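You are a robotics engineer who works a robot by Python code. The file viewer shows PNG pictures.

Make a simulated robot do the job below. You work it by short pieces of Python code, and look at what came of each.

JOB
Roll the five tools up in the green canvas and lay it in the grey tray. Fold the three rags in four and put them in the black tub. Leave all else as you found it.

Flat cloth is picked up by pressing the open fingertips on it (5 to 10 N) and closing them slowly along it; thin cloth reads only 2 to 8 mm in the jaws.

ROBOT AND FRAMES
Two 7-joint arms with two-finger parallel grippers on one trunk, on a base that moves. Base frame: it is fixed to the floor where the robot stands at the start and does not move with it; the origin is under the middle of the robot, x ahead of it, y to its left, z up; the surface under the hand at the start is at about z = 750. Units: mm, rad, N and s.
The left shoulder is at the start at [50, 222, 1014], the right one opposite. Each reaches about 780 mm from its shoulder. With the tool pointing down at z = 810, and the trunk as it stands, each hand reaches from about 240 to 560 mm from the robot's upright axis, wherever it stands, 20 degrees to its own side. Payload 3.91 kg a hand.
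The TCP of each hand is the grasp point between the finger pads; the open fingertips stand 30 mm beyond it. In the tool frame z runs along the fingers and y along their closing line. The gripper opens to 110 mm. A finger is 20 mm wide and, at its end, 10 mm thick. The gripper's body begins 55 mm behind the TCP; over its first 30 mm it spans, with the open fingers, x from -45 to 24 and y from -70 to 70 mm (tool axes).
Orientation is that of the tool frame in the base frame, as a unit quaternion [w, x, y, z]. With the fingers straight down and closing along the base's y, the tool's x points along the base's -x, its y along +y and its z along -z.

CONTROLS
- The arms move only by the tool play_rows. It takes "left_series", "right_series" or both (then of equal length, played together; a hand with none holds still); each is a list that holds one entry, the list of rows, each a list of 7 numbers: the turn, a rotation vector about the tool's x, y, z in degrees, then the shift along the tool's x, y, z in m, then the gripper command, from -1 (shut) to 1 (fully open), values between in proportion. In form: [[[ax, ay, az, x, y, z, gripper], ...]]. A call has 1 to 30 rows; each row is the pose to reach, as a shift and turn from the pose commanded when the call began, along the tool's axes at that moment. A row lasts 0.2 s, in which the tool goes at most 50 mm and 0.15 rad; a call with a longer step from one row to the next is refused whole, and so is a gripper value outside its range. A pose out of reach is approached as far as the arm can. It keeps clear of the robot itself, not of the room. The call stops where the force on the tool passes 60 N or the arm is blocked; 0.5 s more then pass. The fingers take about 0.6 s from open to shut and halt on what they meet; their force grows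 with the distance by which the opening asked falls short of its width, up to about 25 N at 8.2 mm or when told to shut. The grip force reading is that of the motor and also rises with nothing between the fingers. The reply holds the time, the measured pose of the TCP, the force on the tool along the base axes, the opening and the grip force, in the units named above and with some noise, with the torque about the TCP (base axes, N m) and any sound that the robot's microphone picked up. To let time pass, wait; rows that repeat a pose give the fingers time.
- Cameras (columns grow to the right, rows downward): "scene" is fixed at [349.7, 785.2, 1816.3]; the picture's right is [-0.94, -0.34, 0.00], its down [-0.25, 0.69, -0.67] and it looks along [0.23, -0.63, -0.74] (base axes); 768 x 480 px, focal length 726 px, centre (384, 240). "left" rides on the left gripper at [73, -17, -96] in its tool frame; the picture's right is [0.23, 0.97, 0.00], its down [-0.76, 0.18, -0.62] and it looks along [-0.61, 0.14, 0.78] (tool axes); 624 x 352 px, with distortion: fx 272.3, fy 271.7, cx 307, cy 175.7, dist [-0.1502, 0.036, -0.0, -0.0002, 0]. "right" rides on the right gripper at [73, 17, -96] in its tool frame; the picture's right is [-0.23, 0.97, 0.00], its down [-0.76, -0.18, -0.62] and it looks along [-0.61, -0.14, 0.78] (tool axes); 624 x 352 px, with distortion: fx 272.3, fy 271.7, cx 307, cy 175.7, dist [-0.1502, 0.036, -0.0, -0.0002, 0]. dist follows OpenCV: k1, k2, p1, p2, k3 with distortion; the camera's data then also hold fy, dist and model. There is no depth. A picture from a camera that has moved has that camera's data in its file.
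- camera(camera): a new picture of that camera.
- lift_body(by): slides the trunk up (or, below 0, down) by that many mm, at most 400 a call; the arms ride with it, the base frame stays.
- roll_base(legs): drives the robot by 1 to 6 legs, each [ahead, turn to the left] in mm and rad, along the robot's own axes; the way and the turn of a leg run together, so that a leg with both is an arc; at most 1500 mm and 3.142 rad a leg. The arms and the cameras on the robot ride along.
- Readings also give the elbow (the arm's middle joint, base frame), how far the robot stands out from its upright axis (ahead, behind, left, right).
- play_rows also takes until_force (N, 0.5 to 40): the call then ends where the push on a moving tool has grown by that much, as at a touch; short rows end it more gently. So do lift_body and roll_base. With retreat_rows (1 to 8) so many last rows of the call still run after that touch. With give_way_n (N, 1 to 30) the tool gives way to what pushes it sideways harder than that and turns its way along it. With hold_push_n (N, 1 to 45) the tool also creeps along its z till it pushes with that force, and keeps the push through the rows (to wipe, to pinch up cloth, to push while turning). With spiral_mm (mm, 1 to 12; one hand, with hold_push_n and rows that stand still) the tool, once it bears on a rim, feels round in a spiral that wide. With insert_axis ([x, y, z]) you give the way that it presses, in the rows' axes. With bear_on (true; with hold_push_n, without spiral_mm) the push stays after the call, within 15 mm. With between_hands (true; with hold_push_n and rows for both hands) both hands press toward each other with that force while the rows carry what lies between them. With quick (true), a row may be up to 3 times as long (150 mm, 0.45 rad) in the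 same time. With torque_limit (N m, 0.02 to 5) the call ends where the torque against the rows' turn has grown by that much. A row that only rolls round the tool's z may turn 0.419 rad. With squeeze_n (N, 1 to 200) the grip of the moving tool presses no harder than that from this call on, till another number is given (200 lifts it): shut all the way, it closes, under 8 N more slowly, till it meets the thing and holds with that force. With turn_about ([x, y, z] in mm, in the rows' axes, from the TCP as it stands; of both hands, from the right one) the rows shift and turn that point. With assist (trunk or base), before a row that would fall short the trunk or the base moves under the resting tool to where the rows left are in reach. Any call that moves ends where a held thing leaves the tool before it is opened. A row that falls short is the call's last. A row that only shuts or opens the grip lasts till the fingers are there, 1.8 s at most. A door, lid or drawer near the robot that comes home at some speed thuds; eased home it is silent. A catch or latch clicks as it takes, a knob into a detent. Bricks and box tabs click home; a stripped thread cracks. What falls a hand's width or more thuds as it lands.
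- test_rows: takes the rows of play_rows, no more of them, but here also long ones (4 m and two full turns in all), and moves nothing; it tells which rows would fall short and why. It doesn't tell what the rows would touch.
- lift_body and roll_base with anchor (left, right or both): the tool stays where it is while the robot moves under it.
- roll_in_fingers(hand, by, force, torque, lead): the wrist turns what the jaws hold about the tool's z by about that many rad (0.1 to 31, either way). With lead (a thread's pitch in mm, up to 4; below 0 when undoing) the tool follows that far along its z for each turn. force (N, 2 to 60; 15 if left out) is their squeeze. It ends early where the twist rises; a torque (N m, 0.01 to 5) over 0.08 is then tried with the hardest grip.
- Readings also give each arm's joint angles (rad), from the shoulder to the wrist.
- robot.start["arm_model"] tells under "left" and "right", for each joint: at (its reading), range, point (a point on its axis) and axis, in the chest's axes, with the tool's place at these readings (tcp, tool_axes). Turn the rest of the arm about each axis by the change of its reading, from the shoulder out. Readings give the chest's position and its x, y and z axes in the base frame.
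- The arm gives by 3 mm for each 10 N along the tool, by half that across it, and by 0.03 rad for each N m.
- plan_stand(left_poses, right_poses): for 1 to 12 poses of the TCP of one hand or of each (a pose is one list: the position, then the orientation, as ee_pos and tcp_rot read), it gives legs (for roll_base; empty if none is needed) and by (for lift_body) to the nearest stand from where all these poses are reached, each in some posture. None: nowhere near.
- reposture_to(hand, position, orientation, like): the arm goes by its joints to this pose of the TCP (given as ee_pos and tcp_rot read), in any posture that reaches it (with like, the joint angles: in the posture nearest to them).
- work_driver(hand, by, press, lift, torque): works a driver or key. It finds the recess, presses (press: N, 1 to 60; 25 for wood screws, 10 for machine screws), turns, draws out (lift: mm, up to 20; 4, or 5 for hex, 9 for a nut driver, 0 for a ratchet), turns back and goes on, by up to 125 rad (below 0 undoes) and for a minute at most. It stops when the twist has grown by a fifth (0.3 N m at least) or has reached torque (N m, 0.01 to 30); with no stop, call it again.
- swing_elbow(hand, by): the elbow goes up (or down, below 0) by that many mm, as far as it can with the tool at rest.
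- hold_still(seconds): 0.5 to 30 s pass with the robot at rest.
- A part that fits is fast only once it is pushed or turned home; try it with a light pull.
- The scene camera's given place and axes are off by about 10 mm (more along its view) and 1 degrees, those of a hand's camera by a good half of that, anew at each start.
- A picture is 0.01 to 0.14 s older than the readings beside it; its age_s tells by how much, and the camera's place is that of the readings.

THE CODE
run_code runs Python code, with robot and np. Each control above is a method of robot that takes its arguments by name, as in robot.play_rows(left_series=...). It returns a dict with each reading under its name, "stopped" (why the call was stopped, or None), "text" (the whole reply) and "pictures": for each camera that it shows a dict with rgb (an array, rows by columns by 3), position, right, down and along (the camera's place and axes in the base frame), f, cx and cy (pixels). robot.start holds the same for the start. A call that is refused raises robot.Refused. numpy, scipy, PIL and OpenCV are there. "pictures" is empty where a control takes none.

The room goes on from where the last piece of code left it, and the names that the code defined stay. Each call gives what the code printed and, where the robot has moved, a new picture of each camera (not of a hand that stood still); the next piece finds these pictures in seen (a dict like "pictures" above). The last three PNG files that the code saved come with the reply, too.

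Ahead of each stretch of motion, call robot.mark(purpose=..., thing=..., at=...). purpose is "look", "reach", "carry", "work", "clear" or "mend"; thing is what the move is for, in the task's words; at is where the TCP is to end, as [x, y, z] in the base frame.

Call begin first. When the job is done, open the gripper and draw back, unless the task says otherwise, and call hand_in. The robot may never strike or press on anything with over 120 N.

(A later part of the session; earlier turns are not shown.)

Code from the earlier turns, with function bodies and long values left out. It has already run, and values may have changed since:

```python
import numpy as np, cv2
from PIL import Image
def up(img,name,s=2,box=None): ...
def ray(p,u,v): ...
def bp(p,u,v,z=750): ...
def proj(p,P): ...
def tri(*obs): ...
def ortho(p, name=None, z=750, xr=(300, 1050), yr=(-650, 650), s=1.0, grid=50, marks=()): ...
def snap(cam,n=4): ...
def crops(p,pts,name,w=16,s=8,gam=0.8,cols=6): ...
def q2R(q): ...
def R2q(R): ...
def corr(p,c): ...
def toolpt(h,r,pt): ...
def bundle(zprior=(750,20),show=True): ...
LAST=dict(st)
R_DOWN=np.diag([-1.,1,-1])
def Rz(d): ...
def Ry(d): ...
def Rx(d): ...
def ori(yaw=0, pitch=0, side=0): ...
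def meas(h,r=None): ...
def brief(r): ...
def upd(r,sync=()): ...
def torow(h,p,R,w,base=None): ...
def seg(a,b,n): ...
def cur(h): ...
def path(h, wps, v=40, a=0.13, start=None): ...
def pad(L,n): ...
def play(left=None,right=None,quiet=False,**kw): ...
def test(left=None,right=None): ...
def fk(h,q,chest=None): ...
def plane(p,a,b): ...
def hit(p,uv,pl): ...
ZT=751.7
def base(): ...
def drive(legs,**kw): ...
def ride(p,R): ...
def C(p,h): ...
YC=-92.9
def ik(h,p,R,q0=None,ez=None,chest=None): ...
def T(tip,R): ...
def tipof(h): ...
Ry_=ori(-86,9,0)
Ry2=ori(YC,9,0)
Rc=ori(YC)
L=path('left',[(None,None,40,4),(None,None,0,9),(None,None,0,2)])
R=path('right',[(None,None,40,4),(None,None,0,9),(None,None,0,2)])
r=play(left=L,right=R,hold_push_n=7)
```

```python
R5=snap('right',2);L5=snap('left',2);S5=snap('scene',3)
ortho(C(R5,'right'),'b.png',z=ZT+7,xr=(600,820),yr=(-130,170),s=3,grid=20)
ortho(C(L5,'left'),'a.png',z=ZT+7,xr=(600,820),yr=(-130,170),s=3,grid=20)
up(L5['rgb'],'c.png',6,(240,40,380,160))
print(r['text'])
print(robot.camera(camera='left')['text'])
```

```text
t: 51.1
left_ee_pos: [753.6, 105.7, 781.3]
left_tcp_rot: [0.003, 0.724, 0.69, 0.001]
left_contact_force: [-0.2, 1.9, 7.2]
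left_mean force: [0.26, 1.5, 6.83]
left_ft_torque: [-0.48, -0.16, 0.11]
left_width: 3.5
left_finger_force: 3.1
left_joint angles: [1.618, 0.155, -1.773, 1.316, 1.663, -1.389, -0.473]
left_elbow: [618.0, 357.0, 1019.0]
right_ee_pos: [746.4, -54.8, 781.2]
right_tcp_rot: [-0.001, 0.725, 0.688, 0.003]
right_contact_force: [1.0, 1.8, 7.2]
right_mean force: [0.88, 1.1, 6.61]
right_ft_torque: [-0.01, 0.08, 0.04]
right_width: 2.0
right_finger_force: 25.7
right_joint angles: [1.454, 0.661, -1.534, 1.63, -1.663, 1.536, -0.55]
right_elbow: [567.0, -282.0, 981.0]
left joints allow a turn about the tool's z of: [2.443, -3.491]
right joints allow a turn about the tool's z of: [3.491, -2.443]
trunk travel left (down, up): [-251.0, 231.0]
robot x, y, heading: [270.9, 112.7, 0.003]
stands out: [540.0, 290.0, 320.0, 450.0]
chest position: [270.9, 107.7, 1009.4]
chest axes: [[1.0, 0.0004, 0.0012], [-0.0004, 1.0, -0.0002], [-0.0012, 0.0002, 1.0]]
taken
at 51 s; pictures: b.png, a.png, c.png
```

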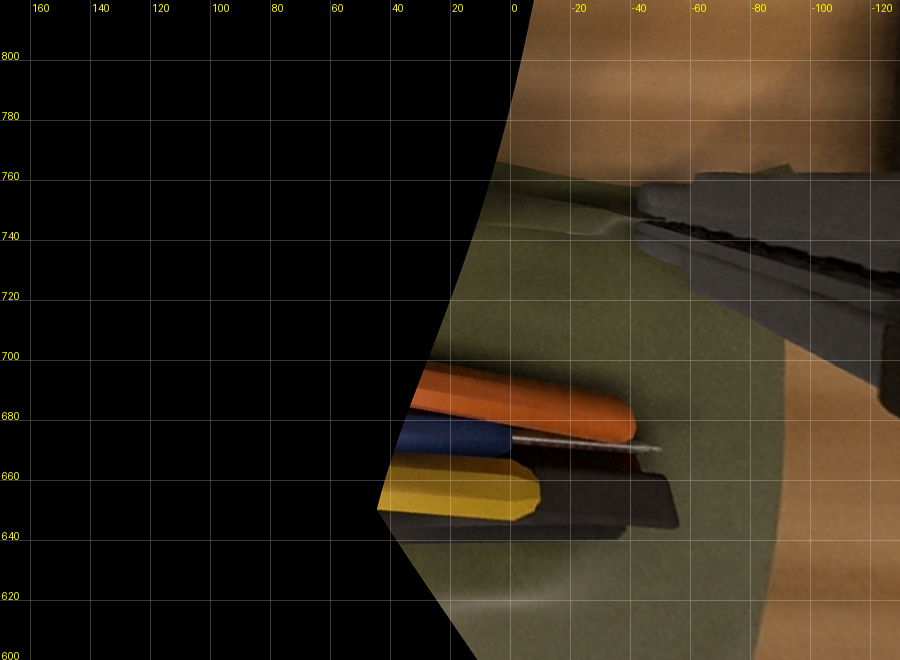

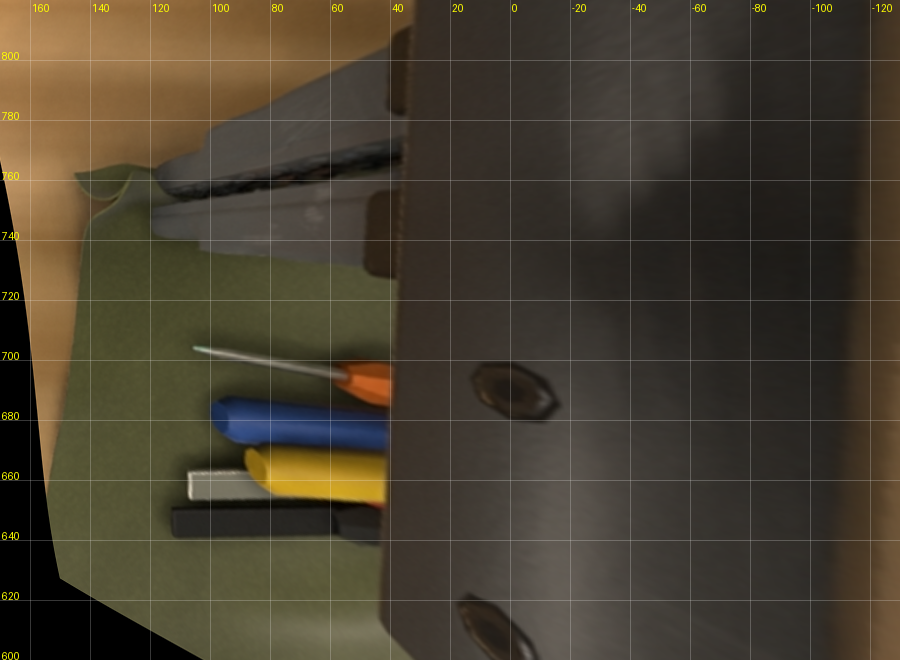

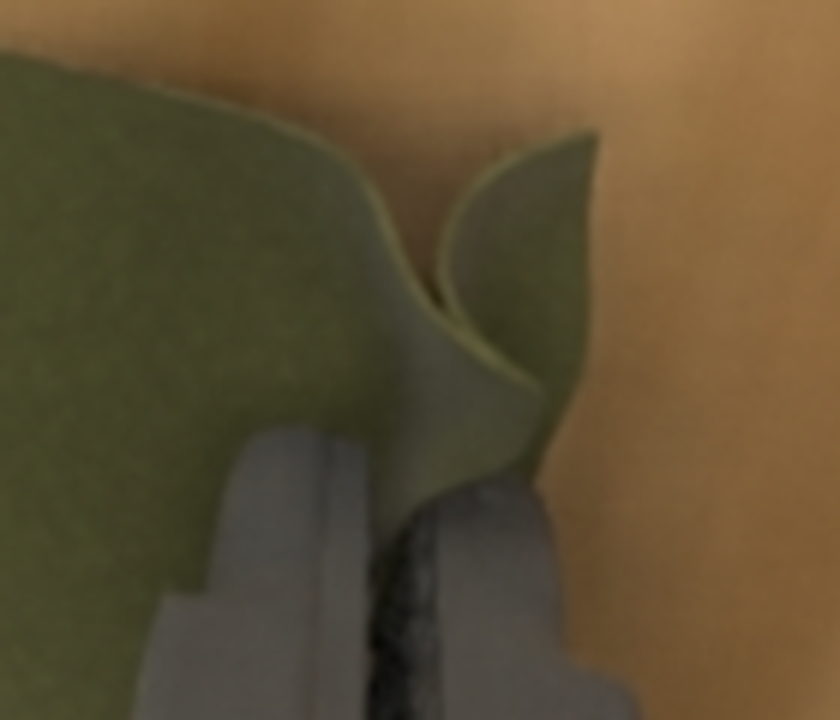

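```python
robot.mark(purpose='work',thing='green canvas: fold its edge over the tools',at=[753,106,781])
r=play(left=path('left',[(None,None,0)]))
```

```text
t=51.4 stopped=None base=[270.9, 112.7, 0.003]
 left p=[753.6, 105.7, 781.3] F=[-0.2, 1.9, 7.1] w=3.5 ff=3.0 el=[618.0, 357.0, 1019.0] q=[1.62, 0.16, -1.77, 1.32, 1.66, -1.39, -0.47]
 right p=[746.4, -54.8, 781.2] F=[0.8, 1.9, 7.3] w=2.0 ff=25.5 el=[567.0, -282.0, 981.0] q=[1.45, 0.66, -1.53, 1.63, -1.66, 1.54, -0.55]
TEXT: ["left joints allow a turn about the tool's z of: [2.443, -3.491]"]
at 51 s; pictures: scene
```

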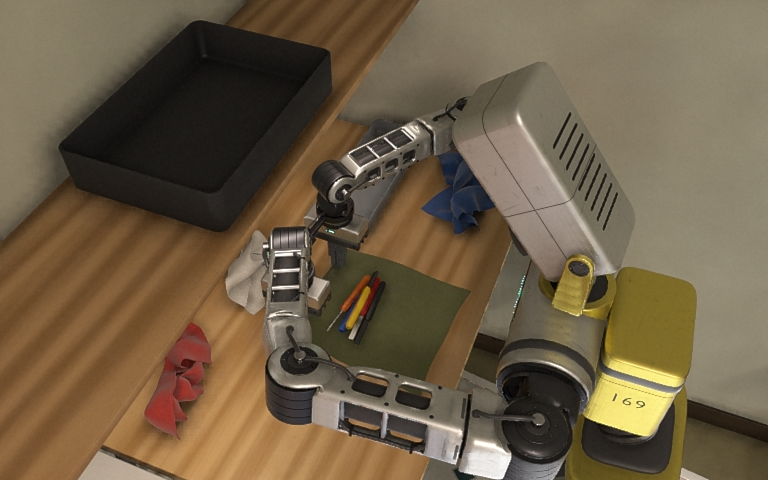

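```python
r=play(left=path('left',[(None,None,8),(None,None,0),(None,None,0)]))
TH=-2.9
U=Rz(TH)@np.array([1.,0,0]);V=Rz(TH)@np.array([0,1.,0]);Z=np.array([0,0,1.])
ZT=751.2
def oriC(pitch=0,lean=0): return Rz(TH)@Ry(-pitch)@Rx(lean)@Rz(-90)@R_DOWN
tl,tr=tipof('left'),tipof('right')
arc=[(-3,18,3),(-16,38,10),(-48,54,22),(-82,48,35),(-103,33,45)]
def flap(t0,k=1):
    return [(T(np.array([t0[0],t0[1],ZT])+U*du*k+Z*dz,oriC(p)),oriC(p),0,3) for du,dz,p in arc]
L=path('left',flap(tl,1.02));R=path('right',flap(tr,1.02))
t=test(left=L,right=R)
if LAST['left_finger_force']>15 and 'every row' in t['text']:
    robot.mark(purpose='work',thing='green canvas: fold its edge over the tools',at=L[-1][0].tolist())
    r=play(left=L,right=R)
```

```text
t=53.2 stopped=None base=[270.9, 112.7, 0.003]
 left p=[753.4, 105.5, 781.8] F=[0.1, 1.9, 0.0] w=2.0 ff=14.7 el=[618.0, 357.0, 1019.0] q=[1.62, 0.16, -1.77, 1.32, 1.66, -1.39, -0.47]
 right p=[746.5, -54.8, 781.2] F=[0.1, 1.8, 8.0] w=2.0 ff=25.1 el=[567.0, -282.0, 981.0] q=[1.45, 0.66, -1.53, 1.63, -1.66, 1.54, -0.55]
TEXT: ["left joints allow a turn about the tool's z of: [2.443, -3.491]"]
right hand would fall short: row 13, 14, 15 (row 13: joint 4 at its end (1 is at the shoulder); short by 3.0 mm and 0.017 rad; the last pose is in reach with the trunk moved by 100.0 mm; with assist the robot looks for a place from which the rows are in reach)
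at 53 s; pictures: scene
```

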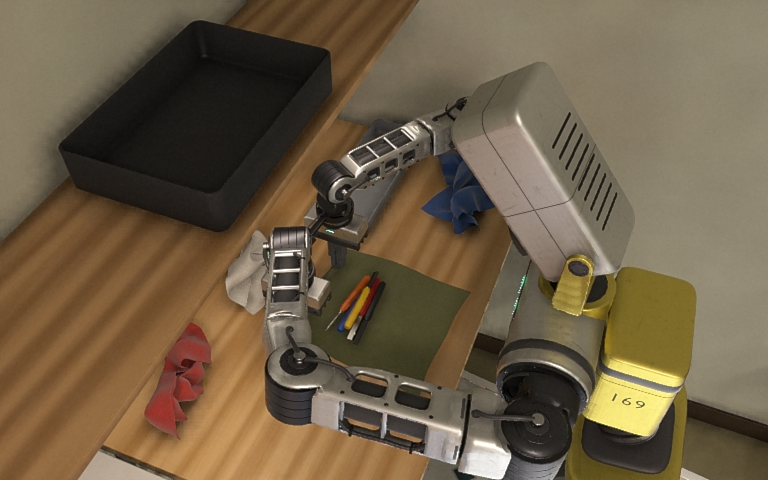

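```python
def chk(h,tip,R,dz=0,dx=0,ez=None,pr=True):
    c=(np.array(LAST['chest position'])+[dx,0,dz],np.eye(3))
    q,e,pts=ik(h,T(tip,R),R,chest=c,ez=ez)
    if pr: print(h,np.round(tip),'err',round(e,1),q.round(2),'elbow',pts[3].round(),'wrist',pts[5].round())
    return q,e,pts
for dz in(60,100):
    print(dz)
    for x,p in[(690,-35),(650,50),(620,50),(600,45)]:
        chk('left',[x,80,765],oriC(p,-8),dz,ez=1020);chk('right',[x,-20,765],oriC(p,18),dz,ez=1000)
    chk('right',[785,-290,800],oriC(0,0),dz,ez=1020)
```

```text
60
left [690  80 765] err 0.0 [ 1.42 -0.05 -1.81  0.76  2.16 -1.65 -0.8 ] elbow [ 613.  295. 1020.] wrist [816. 104. 943.]
right [690 -20 765] err 0.0 [ 1.3   0.56 -1.57  1.22 -1.1   1.61 -0.8 ] elbow [ 575. -255. 1000.] wrist [806. -94. 936.]
left [650  80 765] err 0.0 [ 1.44  0.12 -2.12  2.15  0.31 -1.58  0.63] elbow [ 615.  350. 1020.] wrist [485. 119. 905.]
right [650 -20 765] err 13.1 [-0.44 -0.37  0.06  2.43 -2.83  1.2  -2.04] elbow [220.  -8. 810.] wrist [484. -94. 891.]
left [620  80 765] err 0.0 [ 1.44  0.06 -2.16  2.21  0.33 -1.67  0.71] elbow [ 615.  330. 1020.] wrist [455. 119. 905.]
right [620 -20 765] err 11.1 [-0.57 -0.37  0.02  2.48 -2.83  1.13 -2.05] elbow [187.  -7. 826.] wrist [457. -89. 889.]
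left [600  80 765] err 0.0 [ 1.44  0.06 -2.11  2.25  0.42 -1.66  0.71] elbow [ 615.  331. 1020.] wrist [448. 118. 919.]
right [600 -20 765] err 24.5 [-0.57 -0.37  0.04  2.48 -2.83  1.21 -2.02] elbow [188.  -7. 825.] wrist [457. -92. 888.]
right [ 785 -290  800] err 0.0 [ 1.27  0.96 -1.26  1.25 -1.75  1.58 -1.25] elbow [ 502. -347. 1020.] wrist [ 785. -290. 1020.]
100
left [690  80 765] err 0.0 [ 1.27 -0.1  -1.63  0.64  1.91 -1.69 -0.85] elbow [ 602.  282. 1020.] wrist [816. 104. 943.]
right [690 -20 765] err 0.0 [ 1.14  0.51 -1.4   1.13 -1.27  1.64 -0.84] elbow [ 567. -243. 1000.] wrist [806. -94. 936.]
left [650  80 765] err 0.0 [ 1.3   0.14 -2.14  2.06  0.19 -1.55  0.59] elbow [ 605.  355. 1020.] wrist [485. 119. 905.]
right [650 -20 765] err 6.1 [-0.48 -0.37  0.06  2.32 -2.83  1.06 -2.08] elbow [210.  -8. 854.] wrist [485. -86. 895.]
left [620  80 765] err 0.0 [ 1.31  0.08 -2.2   2.11  0.2  -1.64  0.68] elbow [ 606.  337. 1020.] wrist [455. 119. 905.]
right [620 -20 765] err 2.6 [-0.61 -0.37  0.02  2.39 -2.83  1.01 -2.09] elbow [178.  -7. 871.] wrist [455. -82. 898.]
left [600  80 765] err 0.0 [ 1.3   0.08 -2.16  2.16  0.28 -1.64  0.67] elbow [ 606.  338. 1020.] wrist [448. 118. 919.]
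right [600 -20 765] err 7.6 [-0.64 -0.37  0.03  2.44 -2.83  1.11 -2.06] elbow [171.  -7. 875.] wrist [446. -89. 908.]
right [ 785 -290  800] err 0.0 [ 1.06  0.9  -1.01  1.21 -1.91  1.59 -1.29] elbow [ 500. -336. 1021.] wrist [ 785. -290. 1020.]
at 53 s; pictures: none, as the robot has not moved
```

```python
def sols(h,tip,R,dz=0,dx=0,dy=0):
    c=(np.array(LAST['chest position'])+[dx,dy,dz],np.eye(3));out=[]
    q0=np.array(LAST[h+'_joint angles']);p0,R0_,_=fk(h,q0,c);q=q0
    for s in seg((p0,R0_,0),(T(tip,R),R,0),6): q,e,pts=ik(h,s[0],s[1],q0=q,chest=c)
    return q,e,pts
for dz in(0,50,100):
    print(dz)
    for x,p,ln in[(690,-35,18),(650,45,18),(650,40,0),(620,40,18),(670,45,18),(670,45,30),(640,45,30)]:
        q,e,pts=sols('right',[x,-20,765],oriC(p,ln),dz);print(x,p,ln,round(e,1),q.round(2),pts[3].round())
```

```text
0
690 -35 18 0.0 [ 1.32  0.59 -1.4   1.3  -1.13  1.74 -0.68] [ 573. -263.  949.]
650 45 18 21.6 [ 1.43  1.02 -1.92  2.48 -2.81  1.1   0.16] [ 491. -358.  978.]
650 40 0 0.9 [ 1.39  0.72 -1.76  2.48 -2.57  1.68  0.26] [ 553. -296.  963.]
620 40 18 39.4 [ 1.59  0.99 -2.03  2.48 -2.6   1.04  0.17] [ 500. -353. 1005.]
670 45 18 4.8 [ 1.25  1.04 -1.71  2.48 -2.8   1.14  0.06] [ 479. -362.  955.]
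670 45 30 0.0 [ 1.02  1.22 -1.5   2.45 -2.76  0.77 -0.13] [ 425. -387.  948.]
640 45 30 15.6 [ 1.1   1.27 -1.64  2.48 -2.83  0.7  -0.07] [ 417. -393.  959.]
50
690 -35 18 0.0 [ 1.24  0.56 -1.43  1.23 -1.18  1.68 -0.76] [ 571. -256.  978.]
650 45 18 14.1 [-0.13  0.56 -0.36  2.45 -2.83  1.25 -0.96] [ 306. -266.  803.]
650 40 0 0.0 [ 1.21  0.72 -1.8   2.41 -2.78  1.64  0.23] [ 540. -297.  972.]
620 40 18 16.1 [ 0.08  0.82 -0.66  2.48 -2.83  1.27 -0.58] [ 354. -324.  849.]
670 45 18 10.2 [ 0.05  0.7  -0.54  2.4  -2.83  1.22 -0.75] [ 351. -299.  827.]
670 45 30 0.0 [ 0.44  1.12 -1.05  2.35 -2.83  0.74 -0.33] [ 393. -375.  933.]
640 45 30 0.0 [ 0.06  1.05 -0.7   2.44 -2.83  0.8  -0.5 ] [ 345. -367.  902.]
100
690 -35 18 0.0 [ 1.17  0.51 -1.46  1.13 -1.23  1.62 -0.85] [ 570. -244. 1006.]
650 45 18 13.6 [-0.42 -0.26  0.05  2.32 -2.83  1.18 -1.92] [222. -39. 838.]
650 40 0 0.0 [ 1.4   0.59 -2.17  2.3  -2.83  1.48  0.52] [ 571. -267. 1054.]
620 40 18 15.2 [-0.43  0.13 -0.12  2.4  -2.83  1.22 -1.47] [ 217. -149.  832.]
670 45 18 14.1 [-0.32  0.04 -0.09  2.27 -2.83  1.15 -1.58] [ 248. -125.  820.]
670 45 30 0.0 [ 0.08  0.95 -0.76  2.22 -2.83  0.68 -0.6 ] [ 351. -348.  927.]
640 45 30 0.0 [-0.17  0.87 -0.55  2.3  -2.83  0.72 -0.75] [ 304. -335.  909.]
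at 53 s; pictures: none, as the robot has not moved
```

```python
arc=[(-3,18,2),(-16,38,7),(-48,54,15),(-82,48,23),(-101,33,28)]
L=path('left',flap(tl,1.02));R=path('right',flap(tr,1.02))
t=test(left=L,right=R)
if 'every row' in t['text']:
    robot.mark(purpose='work',thing='green canvas: fold its edge over the tools',at=L[-1][0].tolist())
    r=play(left=L,right=R)
    S5=snap('scene',3);up(S5['rgb'],'a.png',5,(260,210,500,410))
```

```text
every row is in reach
t=56.9 stopped=None base=[270.9, 112.7, 0.003]
 left p=[636.1, 111.5, 807.0] F=[1.0, -1.9, 3.7] w=2.0 ff=14.7 el=[610.0, 383.0, 1066.0] q=[1.78, 0.24, -1.87, 2.15, 1.14, -1.4, 0.37]
 right p=[629.8, -49.3, 807.7] F=[1.3, 1.3, 2.4] w=2.0 ff=25.0 el=[525.0, -331.0, 984.0] q=[1.45, 0.88, -1.6, 2.46, -2.2, 1.59, 0.06]
TEXT: ["left joints allow a turn about the tool's z of: [3.491, -2.967]", "right joints allow a turn about the tool's z of: [3.316, -3.491]"]
at 57 s; pictures: scene, right, left, a.png
```

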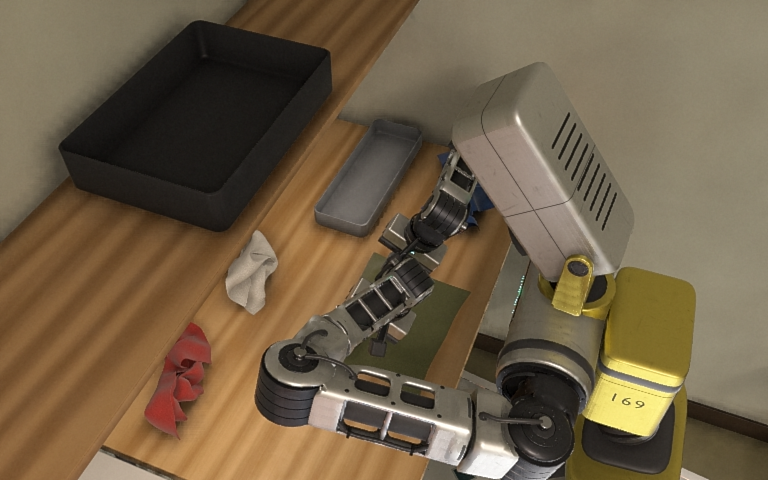

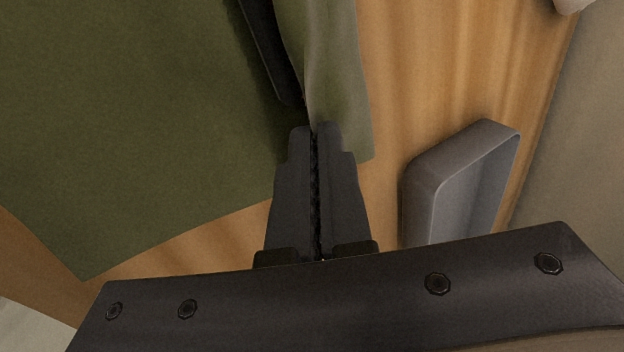

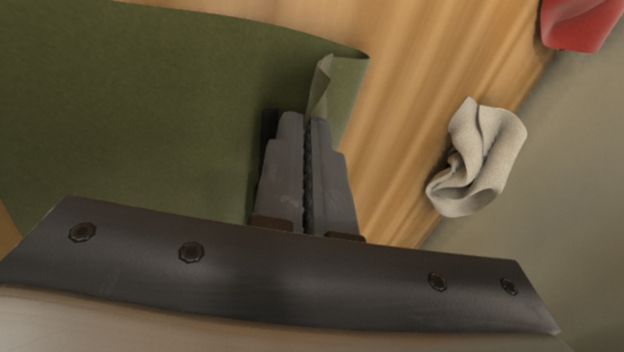

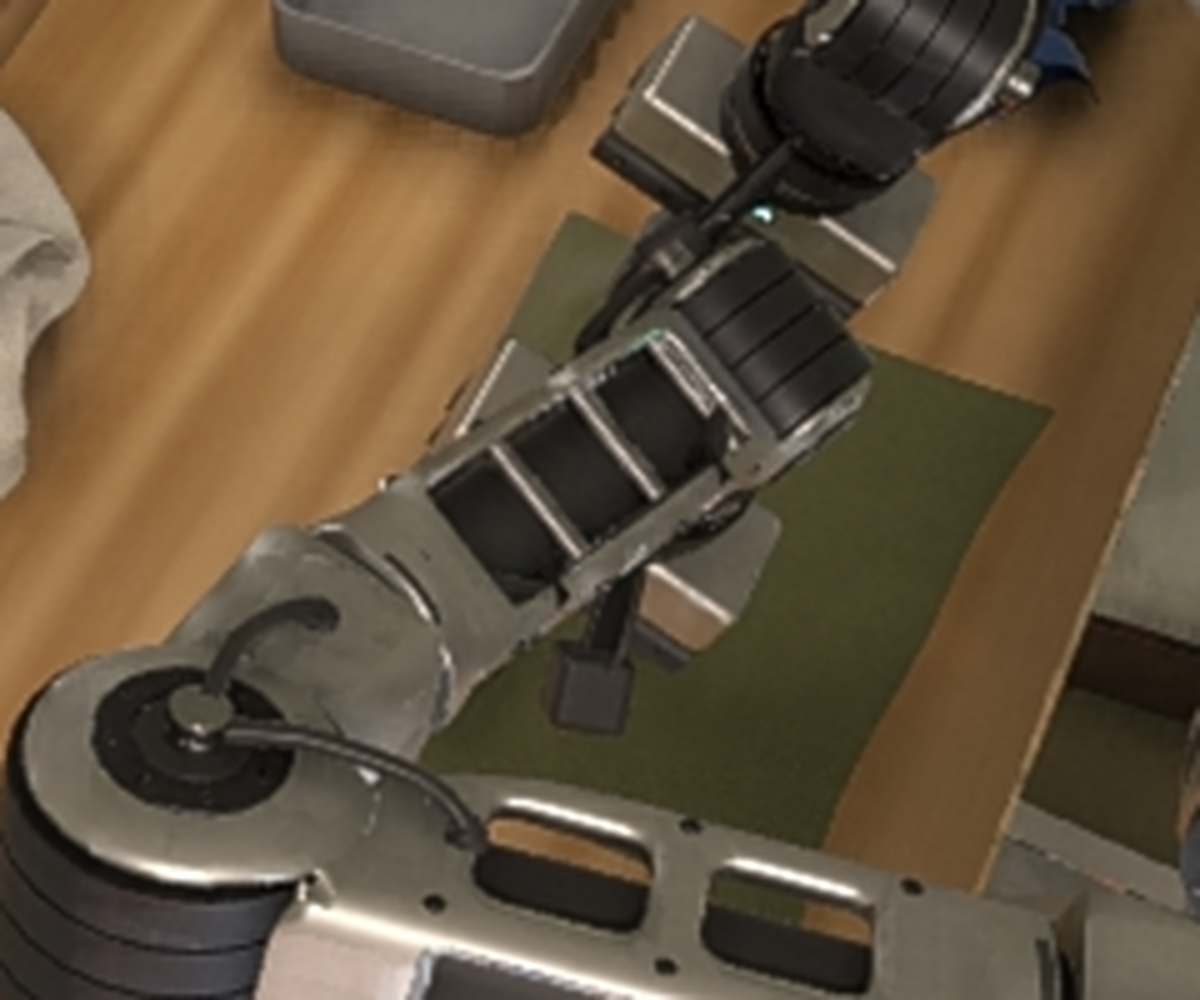

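```python
R5=snap('right',2);L5=snap('left',2)
ortho(C(R5,'right'),'b.png',z=ZT+8,xr=(560,760),yr=(-130,170),s=3,grid=20)
tl,tr=tipof('left'),tipof('right')
def rel_(t0):
    return [(T(t0-U*4,oriC(26)),oriC(26),16,3),(T(t0-U*22+Z*3,oriC(20)),oriC(20),20,3),(T(t0-U*36+Z*16,oriC(10)),oriC(10),40,2),(T(t0-U*5+Z*42,oriC(0)),oriC(0),80,3)]
L=path('left',rel_(tl));R=path('right',rel_(tr))
t=test(left=L,right=R)
if 'every row' in t['text']:
    robot.mark(purpose='work',thing='green canvas: lay its edge over the tools',at=L[-1][0].tolist())
    r=play(left=L,right=R)
    S5=snap('scene',3);up(S5['rgb'],'a.png',5,(260,210,500,410))
```

```text
every row is in reach
t=59.6 stopped=None base=[270.9, 112.7, 0.003]
 left p=[644.9, 111.1, 848.6] F=[0.8, 2.1, -0.9] w=79.8 ff=0.1 el=[608.0, 395.0, 1063.0] q=[1.76, 0.29, -1.68, 1.81, 1.75, -1.48, -0.13]
 right p=[638.8, -50.2, 850.8] F=[-0.7, 0.8, 0.7] w=79.8 ff=0.1 el=[540.0, -318.0, 1011.0] q=[1.57, 0.82, -1.45, 2.1, -1.51, 1.68, -0.24]
TEXT: ["left joints allow a turn about the tool's z of: [2.793, -3.665]", "right joints allow a turn about the tool's z of: [3.142, -2.618]"]
at 60 s; pictures: scene, right, left, b.png, a.png
```

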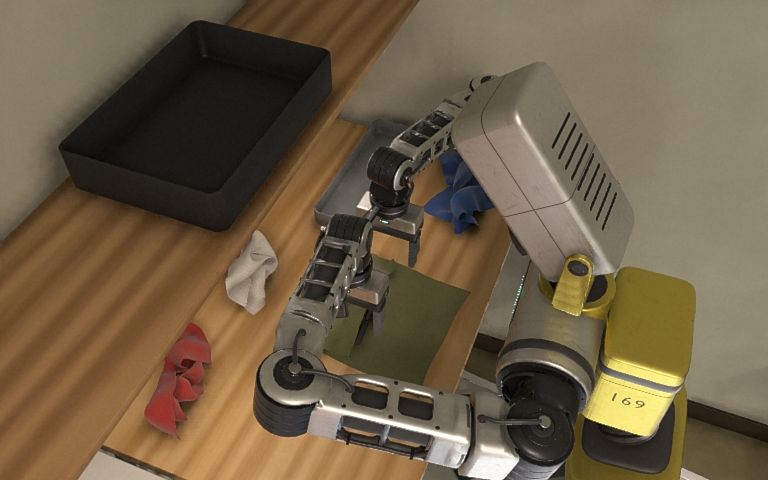

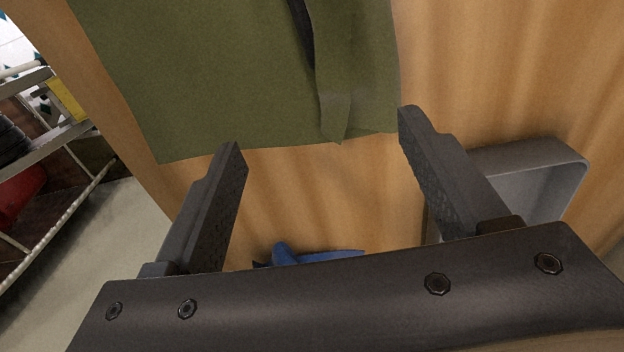

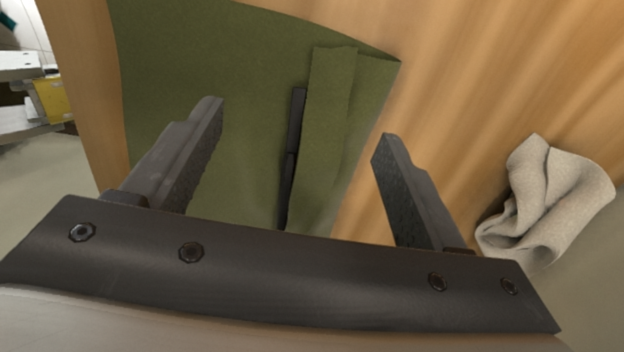

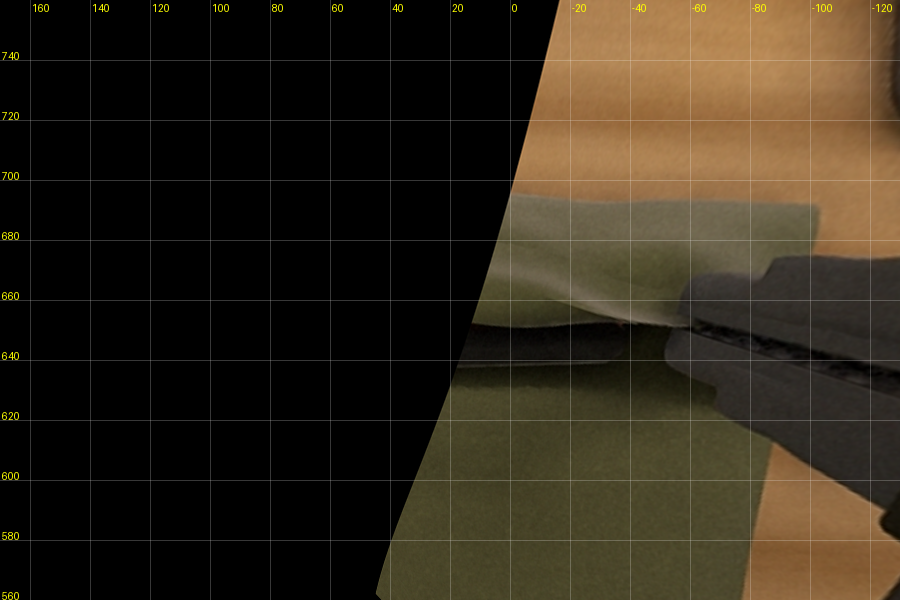

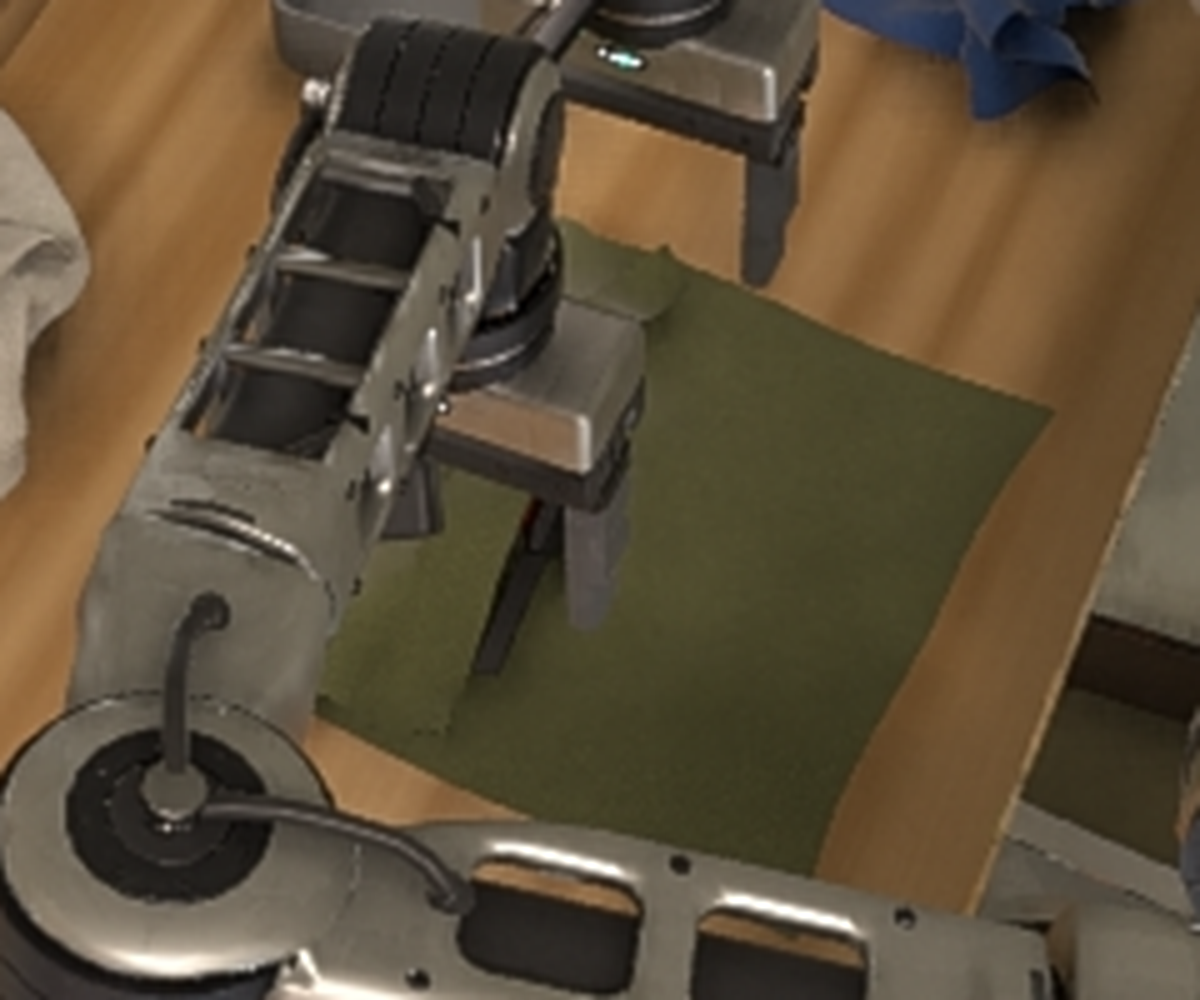

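```python
R5=snap('right',6);L5=snap('left',6)
def enh(p,gam=0.8,gain=1.4):
    q=dict(p);q['rgb']=np.clip((np.asarray(p['rgb'])/255.*gain)**gam*255,0,255);return q
up(enh(L5)['rgb'],'a.png',6,(250,20,430,250));up(enh(R5)['rgb'],'b.png',6,(260,0,430,170))
a=ortho(enh(C(L5,'left')),'c.png',z=ZT+15,xr=(560,760),yr=(-130,170),s=3,grid=20)
b=ortho(enh(C(R5,'right')),'d.png',z=ZT+15,xr=(560,760),yr=(-130,170),s=3,grid=20)
Image.fromarray(np.vstack([np.array(Image.open('c.png')),np.array(Image.open('d.png'))])).save('c.png')
import os;os.remove('d.png')
```

```text
at 60 s; pictures: a.png, b.png, c.png
```

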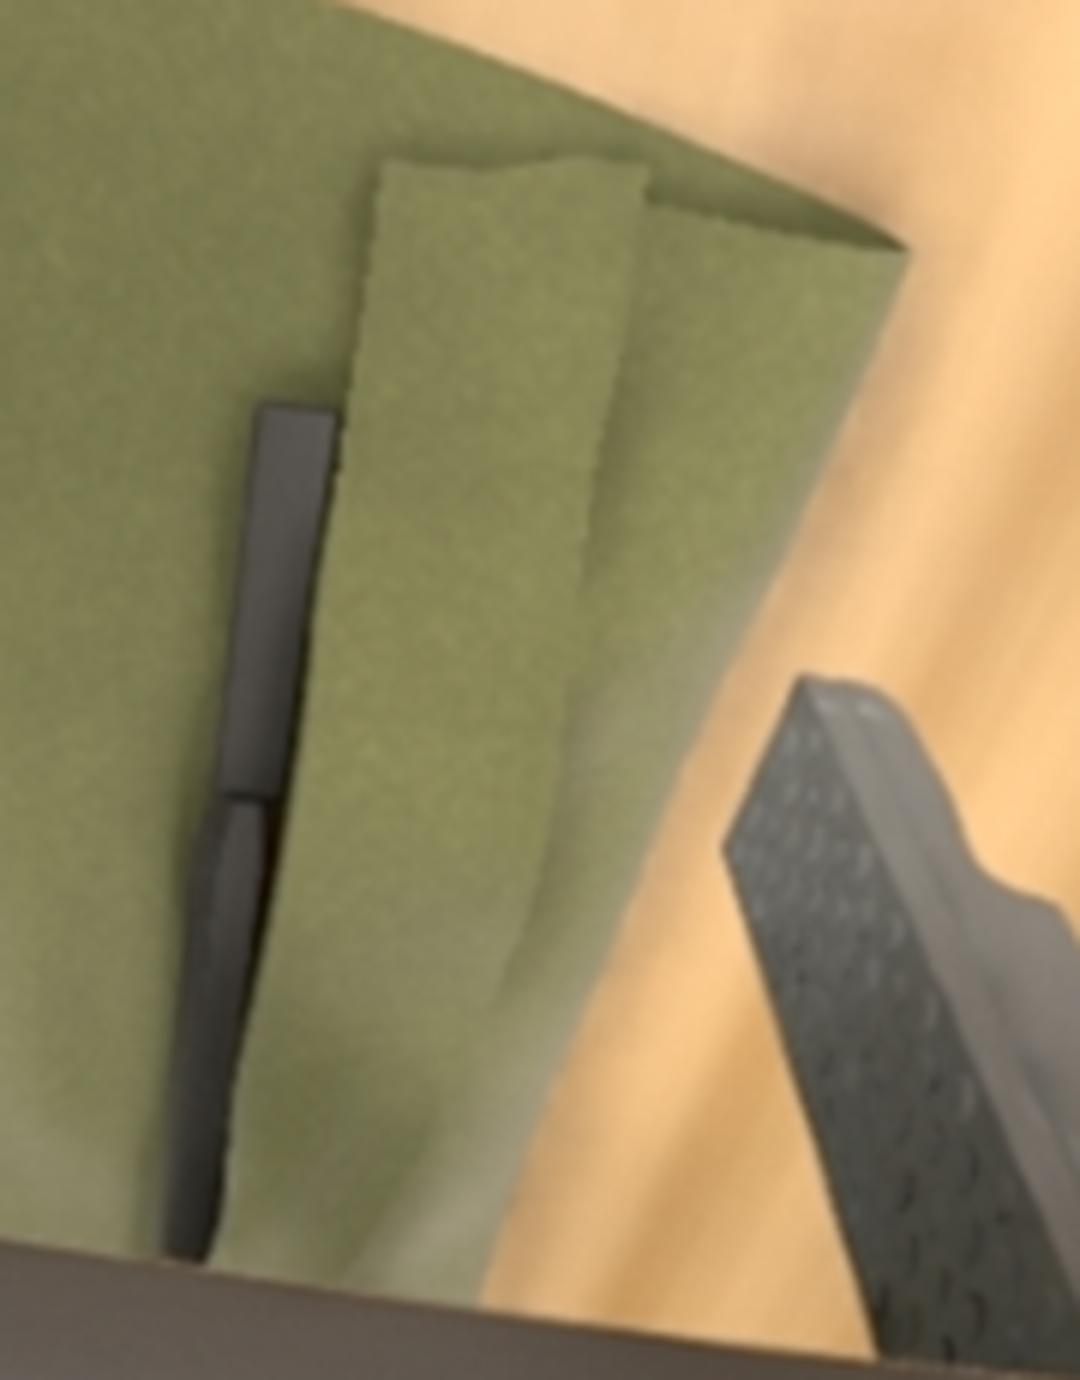

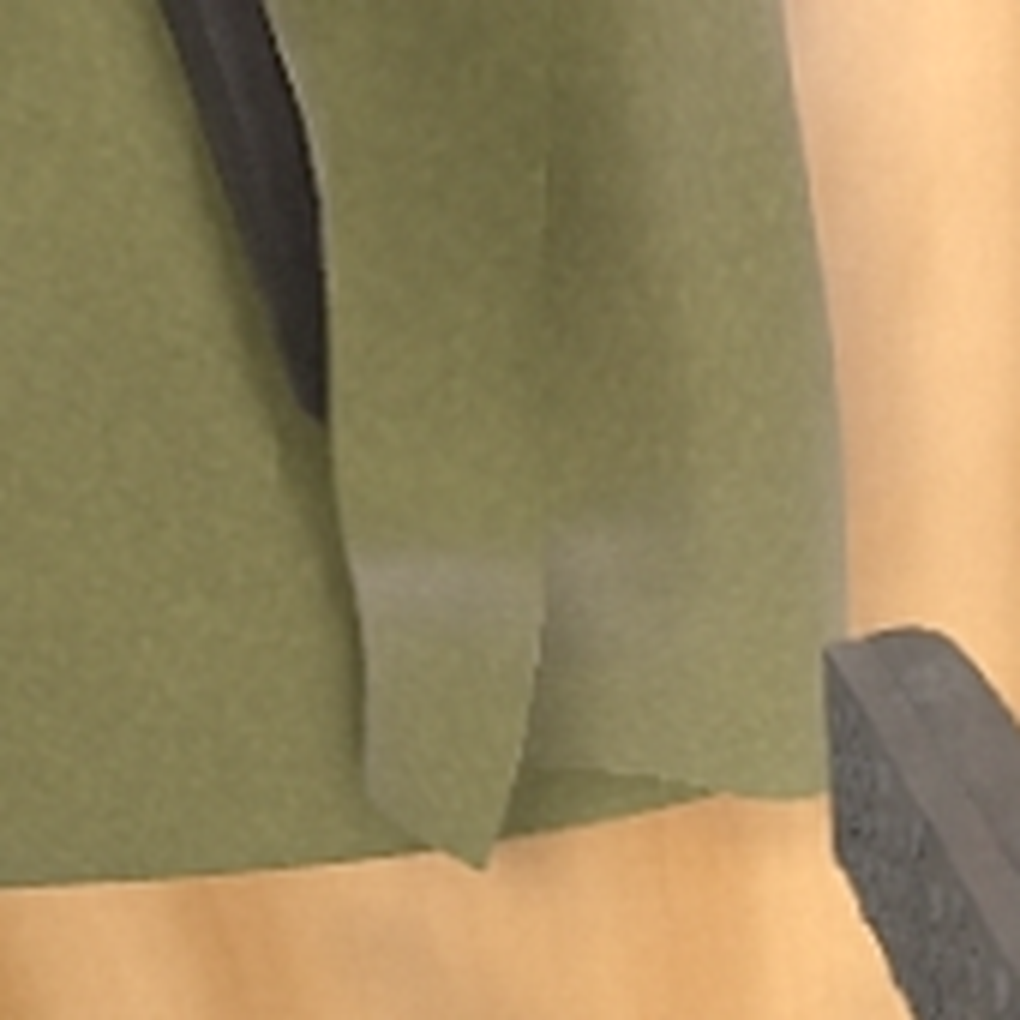

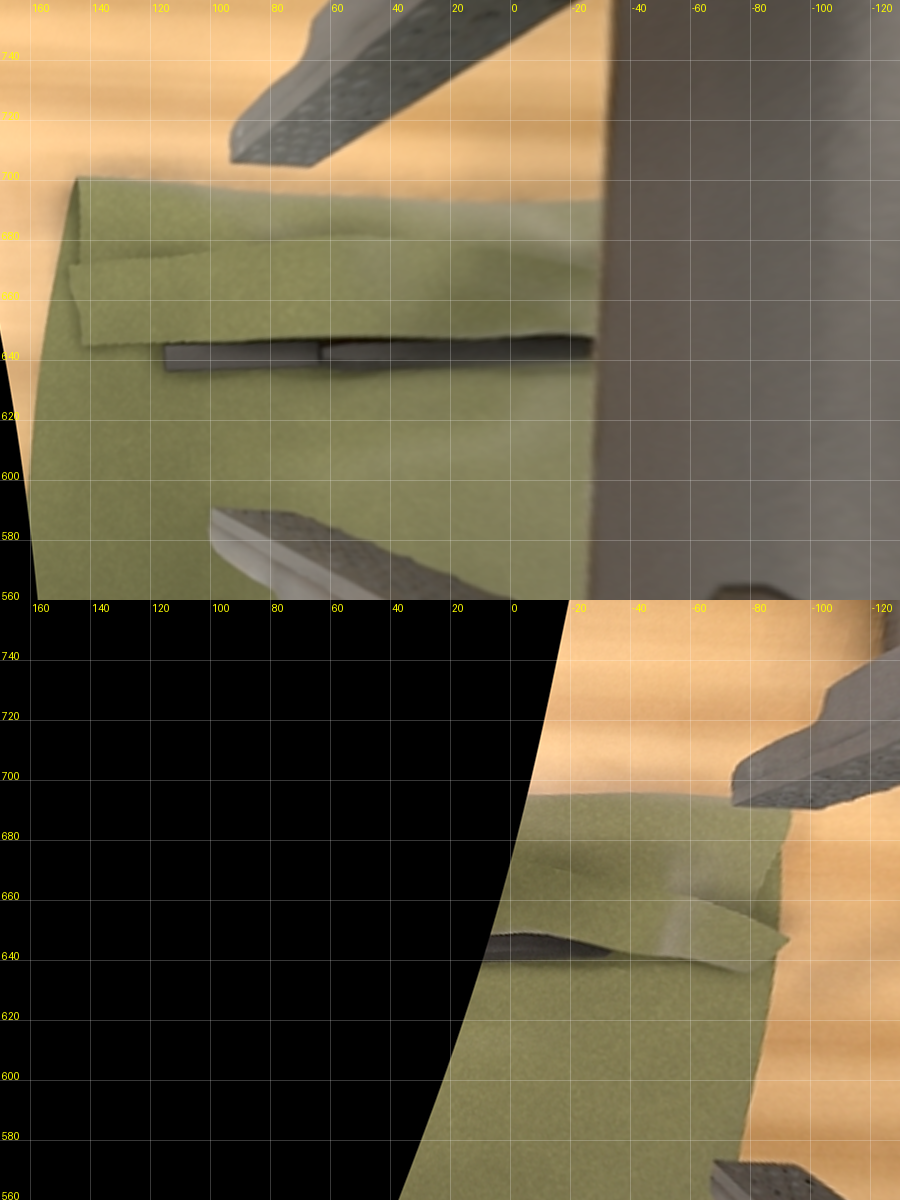

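```python
S5=snap('scene',10);Sc=C(S5,'scene');Lc=C(L5,'left');Rc_=C(R5,'right')
up(enh(S5,0.8,1.8)['rgb'],'a.png',14,(315,320,385,375));up(enh(S5,0.8,1.8)['rgb'],'b.png',14,(360,240,420,290))
print(tri((Sc,342,356.3),(Lc,357.3,47.2)),tri((Sc,349,356.6),(Lc,313.5,46.4)),tri((Sc,323,351),(Lc,401,61)))
print(tri((Sc,392.6,258.6),(Rc_,340.8,144.4)))
```

```text
(array([665.2, 143. , 752.3]), [np.float64(8.9), np.float64(8.9)]) (array([645. , 139.3, 752.9]), [np.float64(0.8), np.float64(0.8)]) (array([697.2, 144. , 757. ]), [np.float64(6.6), np.float64(6.6)])
(array([647.3, -98.6, 757.8]), [np.float64(0.2), np.float64(0.2)])
at 60 s; pictures: a.png, b.png
```

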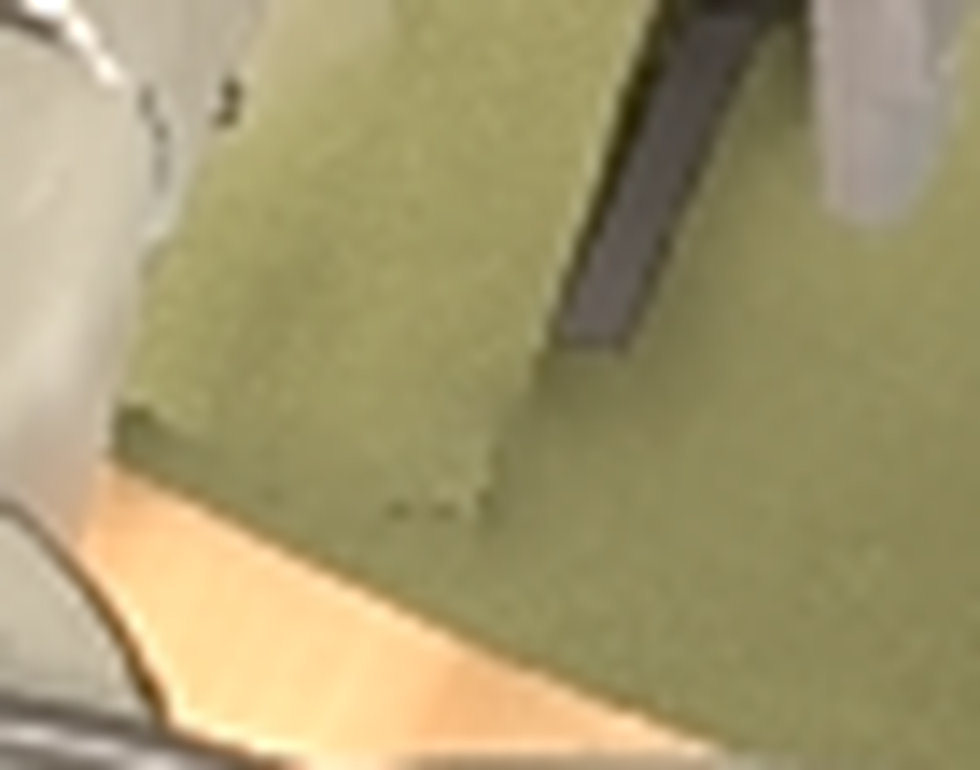

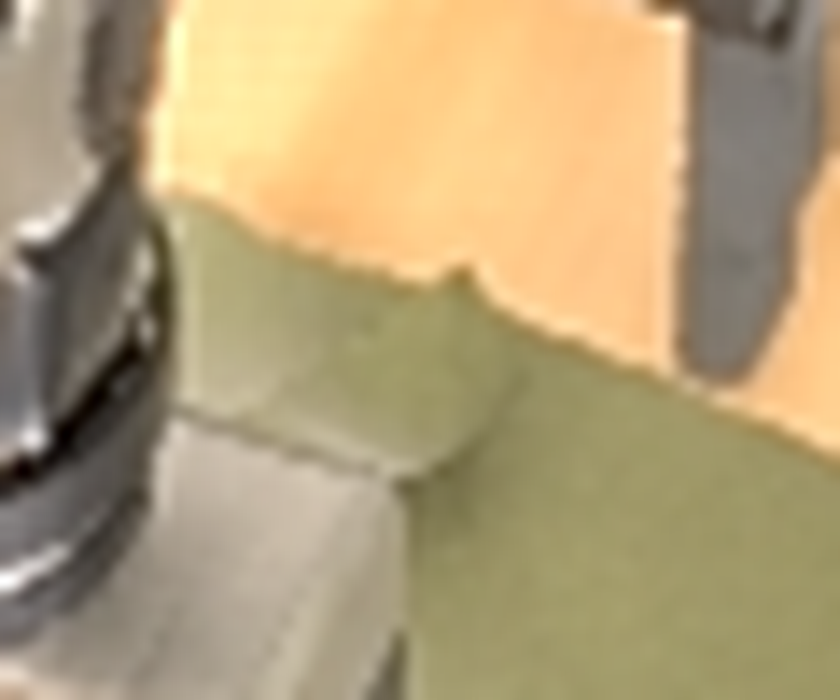

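```python
L5c,R5c=C(L5,'left'),C(R5,'right')
Rs=oriC(-10)
def farfinger(pt,R,w): return T(np.array(pt,float)-R[:,1]*w/2,R)   # pt: inner tip edge of the tool's +y finger
robot.mark(purpose='mend',thing='folded-back edge of the green canvas',at=farfinger([690,128,ZT+24],Rs,50).tolist())
L=path('left',[(farfinger([690,128,ZT+24],Rs,50),Rs,50,4)]);R=path('right',[(farfinger([682,-72,ZT+24],Rs,50),Rs,50,4)])
r=play(left=L,right=R)
L6=snap('left',6);R6=snap('right',6)
up(enh(L6)['rgb'],'a.png',5,(220,20,440,250));up(enh(R6)['rgb'],'b.png',5,(220,0,440,220))
```

```text
t=61.0 stopped=None base=[270.9, 112.7, 0.003]
 left p=[670.8, 129.6, 805.5] F=[0.3, 3.2, -1.0] w=49.8 ff=0.1 el=[611.0, 398.0, 1031.0] q=[1.66, 0.3, -1.73, 1.61, 1.82, -1.49, -0.34]
 right p=[662.3, -71.6, 805.8] F=[0.5, 0.7, 0.0] w=49.8 ff=0.1 el=[541.0, -316.0, 988.0] q=[1.47, 0.81, -1.5, 1.88, -1.48, 1.67, -0.44]
TEXT: ["left joints allow a turn about the tool's z of: [2.618, -3.84]", "right joints allow a turn about the tool's z of: [3.491, -2.443]"]
at 61 s; pictures: scene, right, left, a.png, b.png
```

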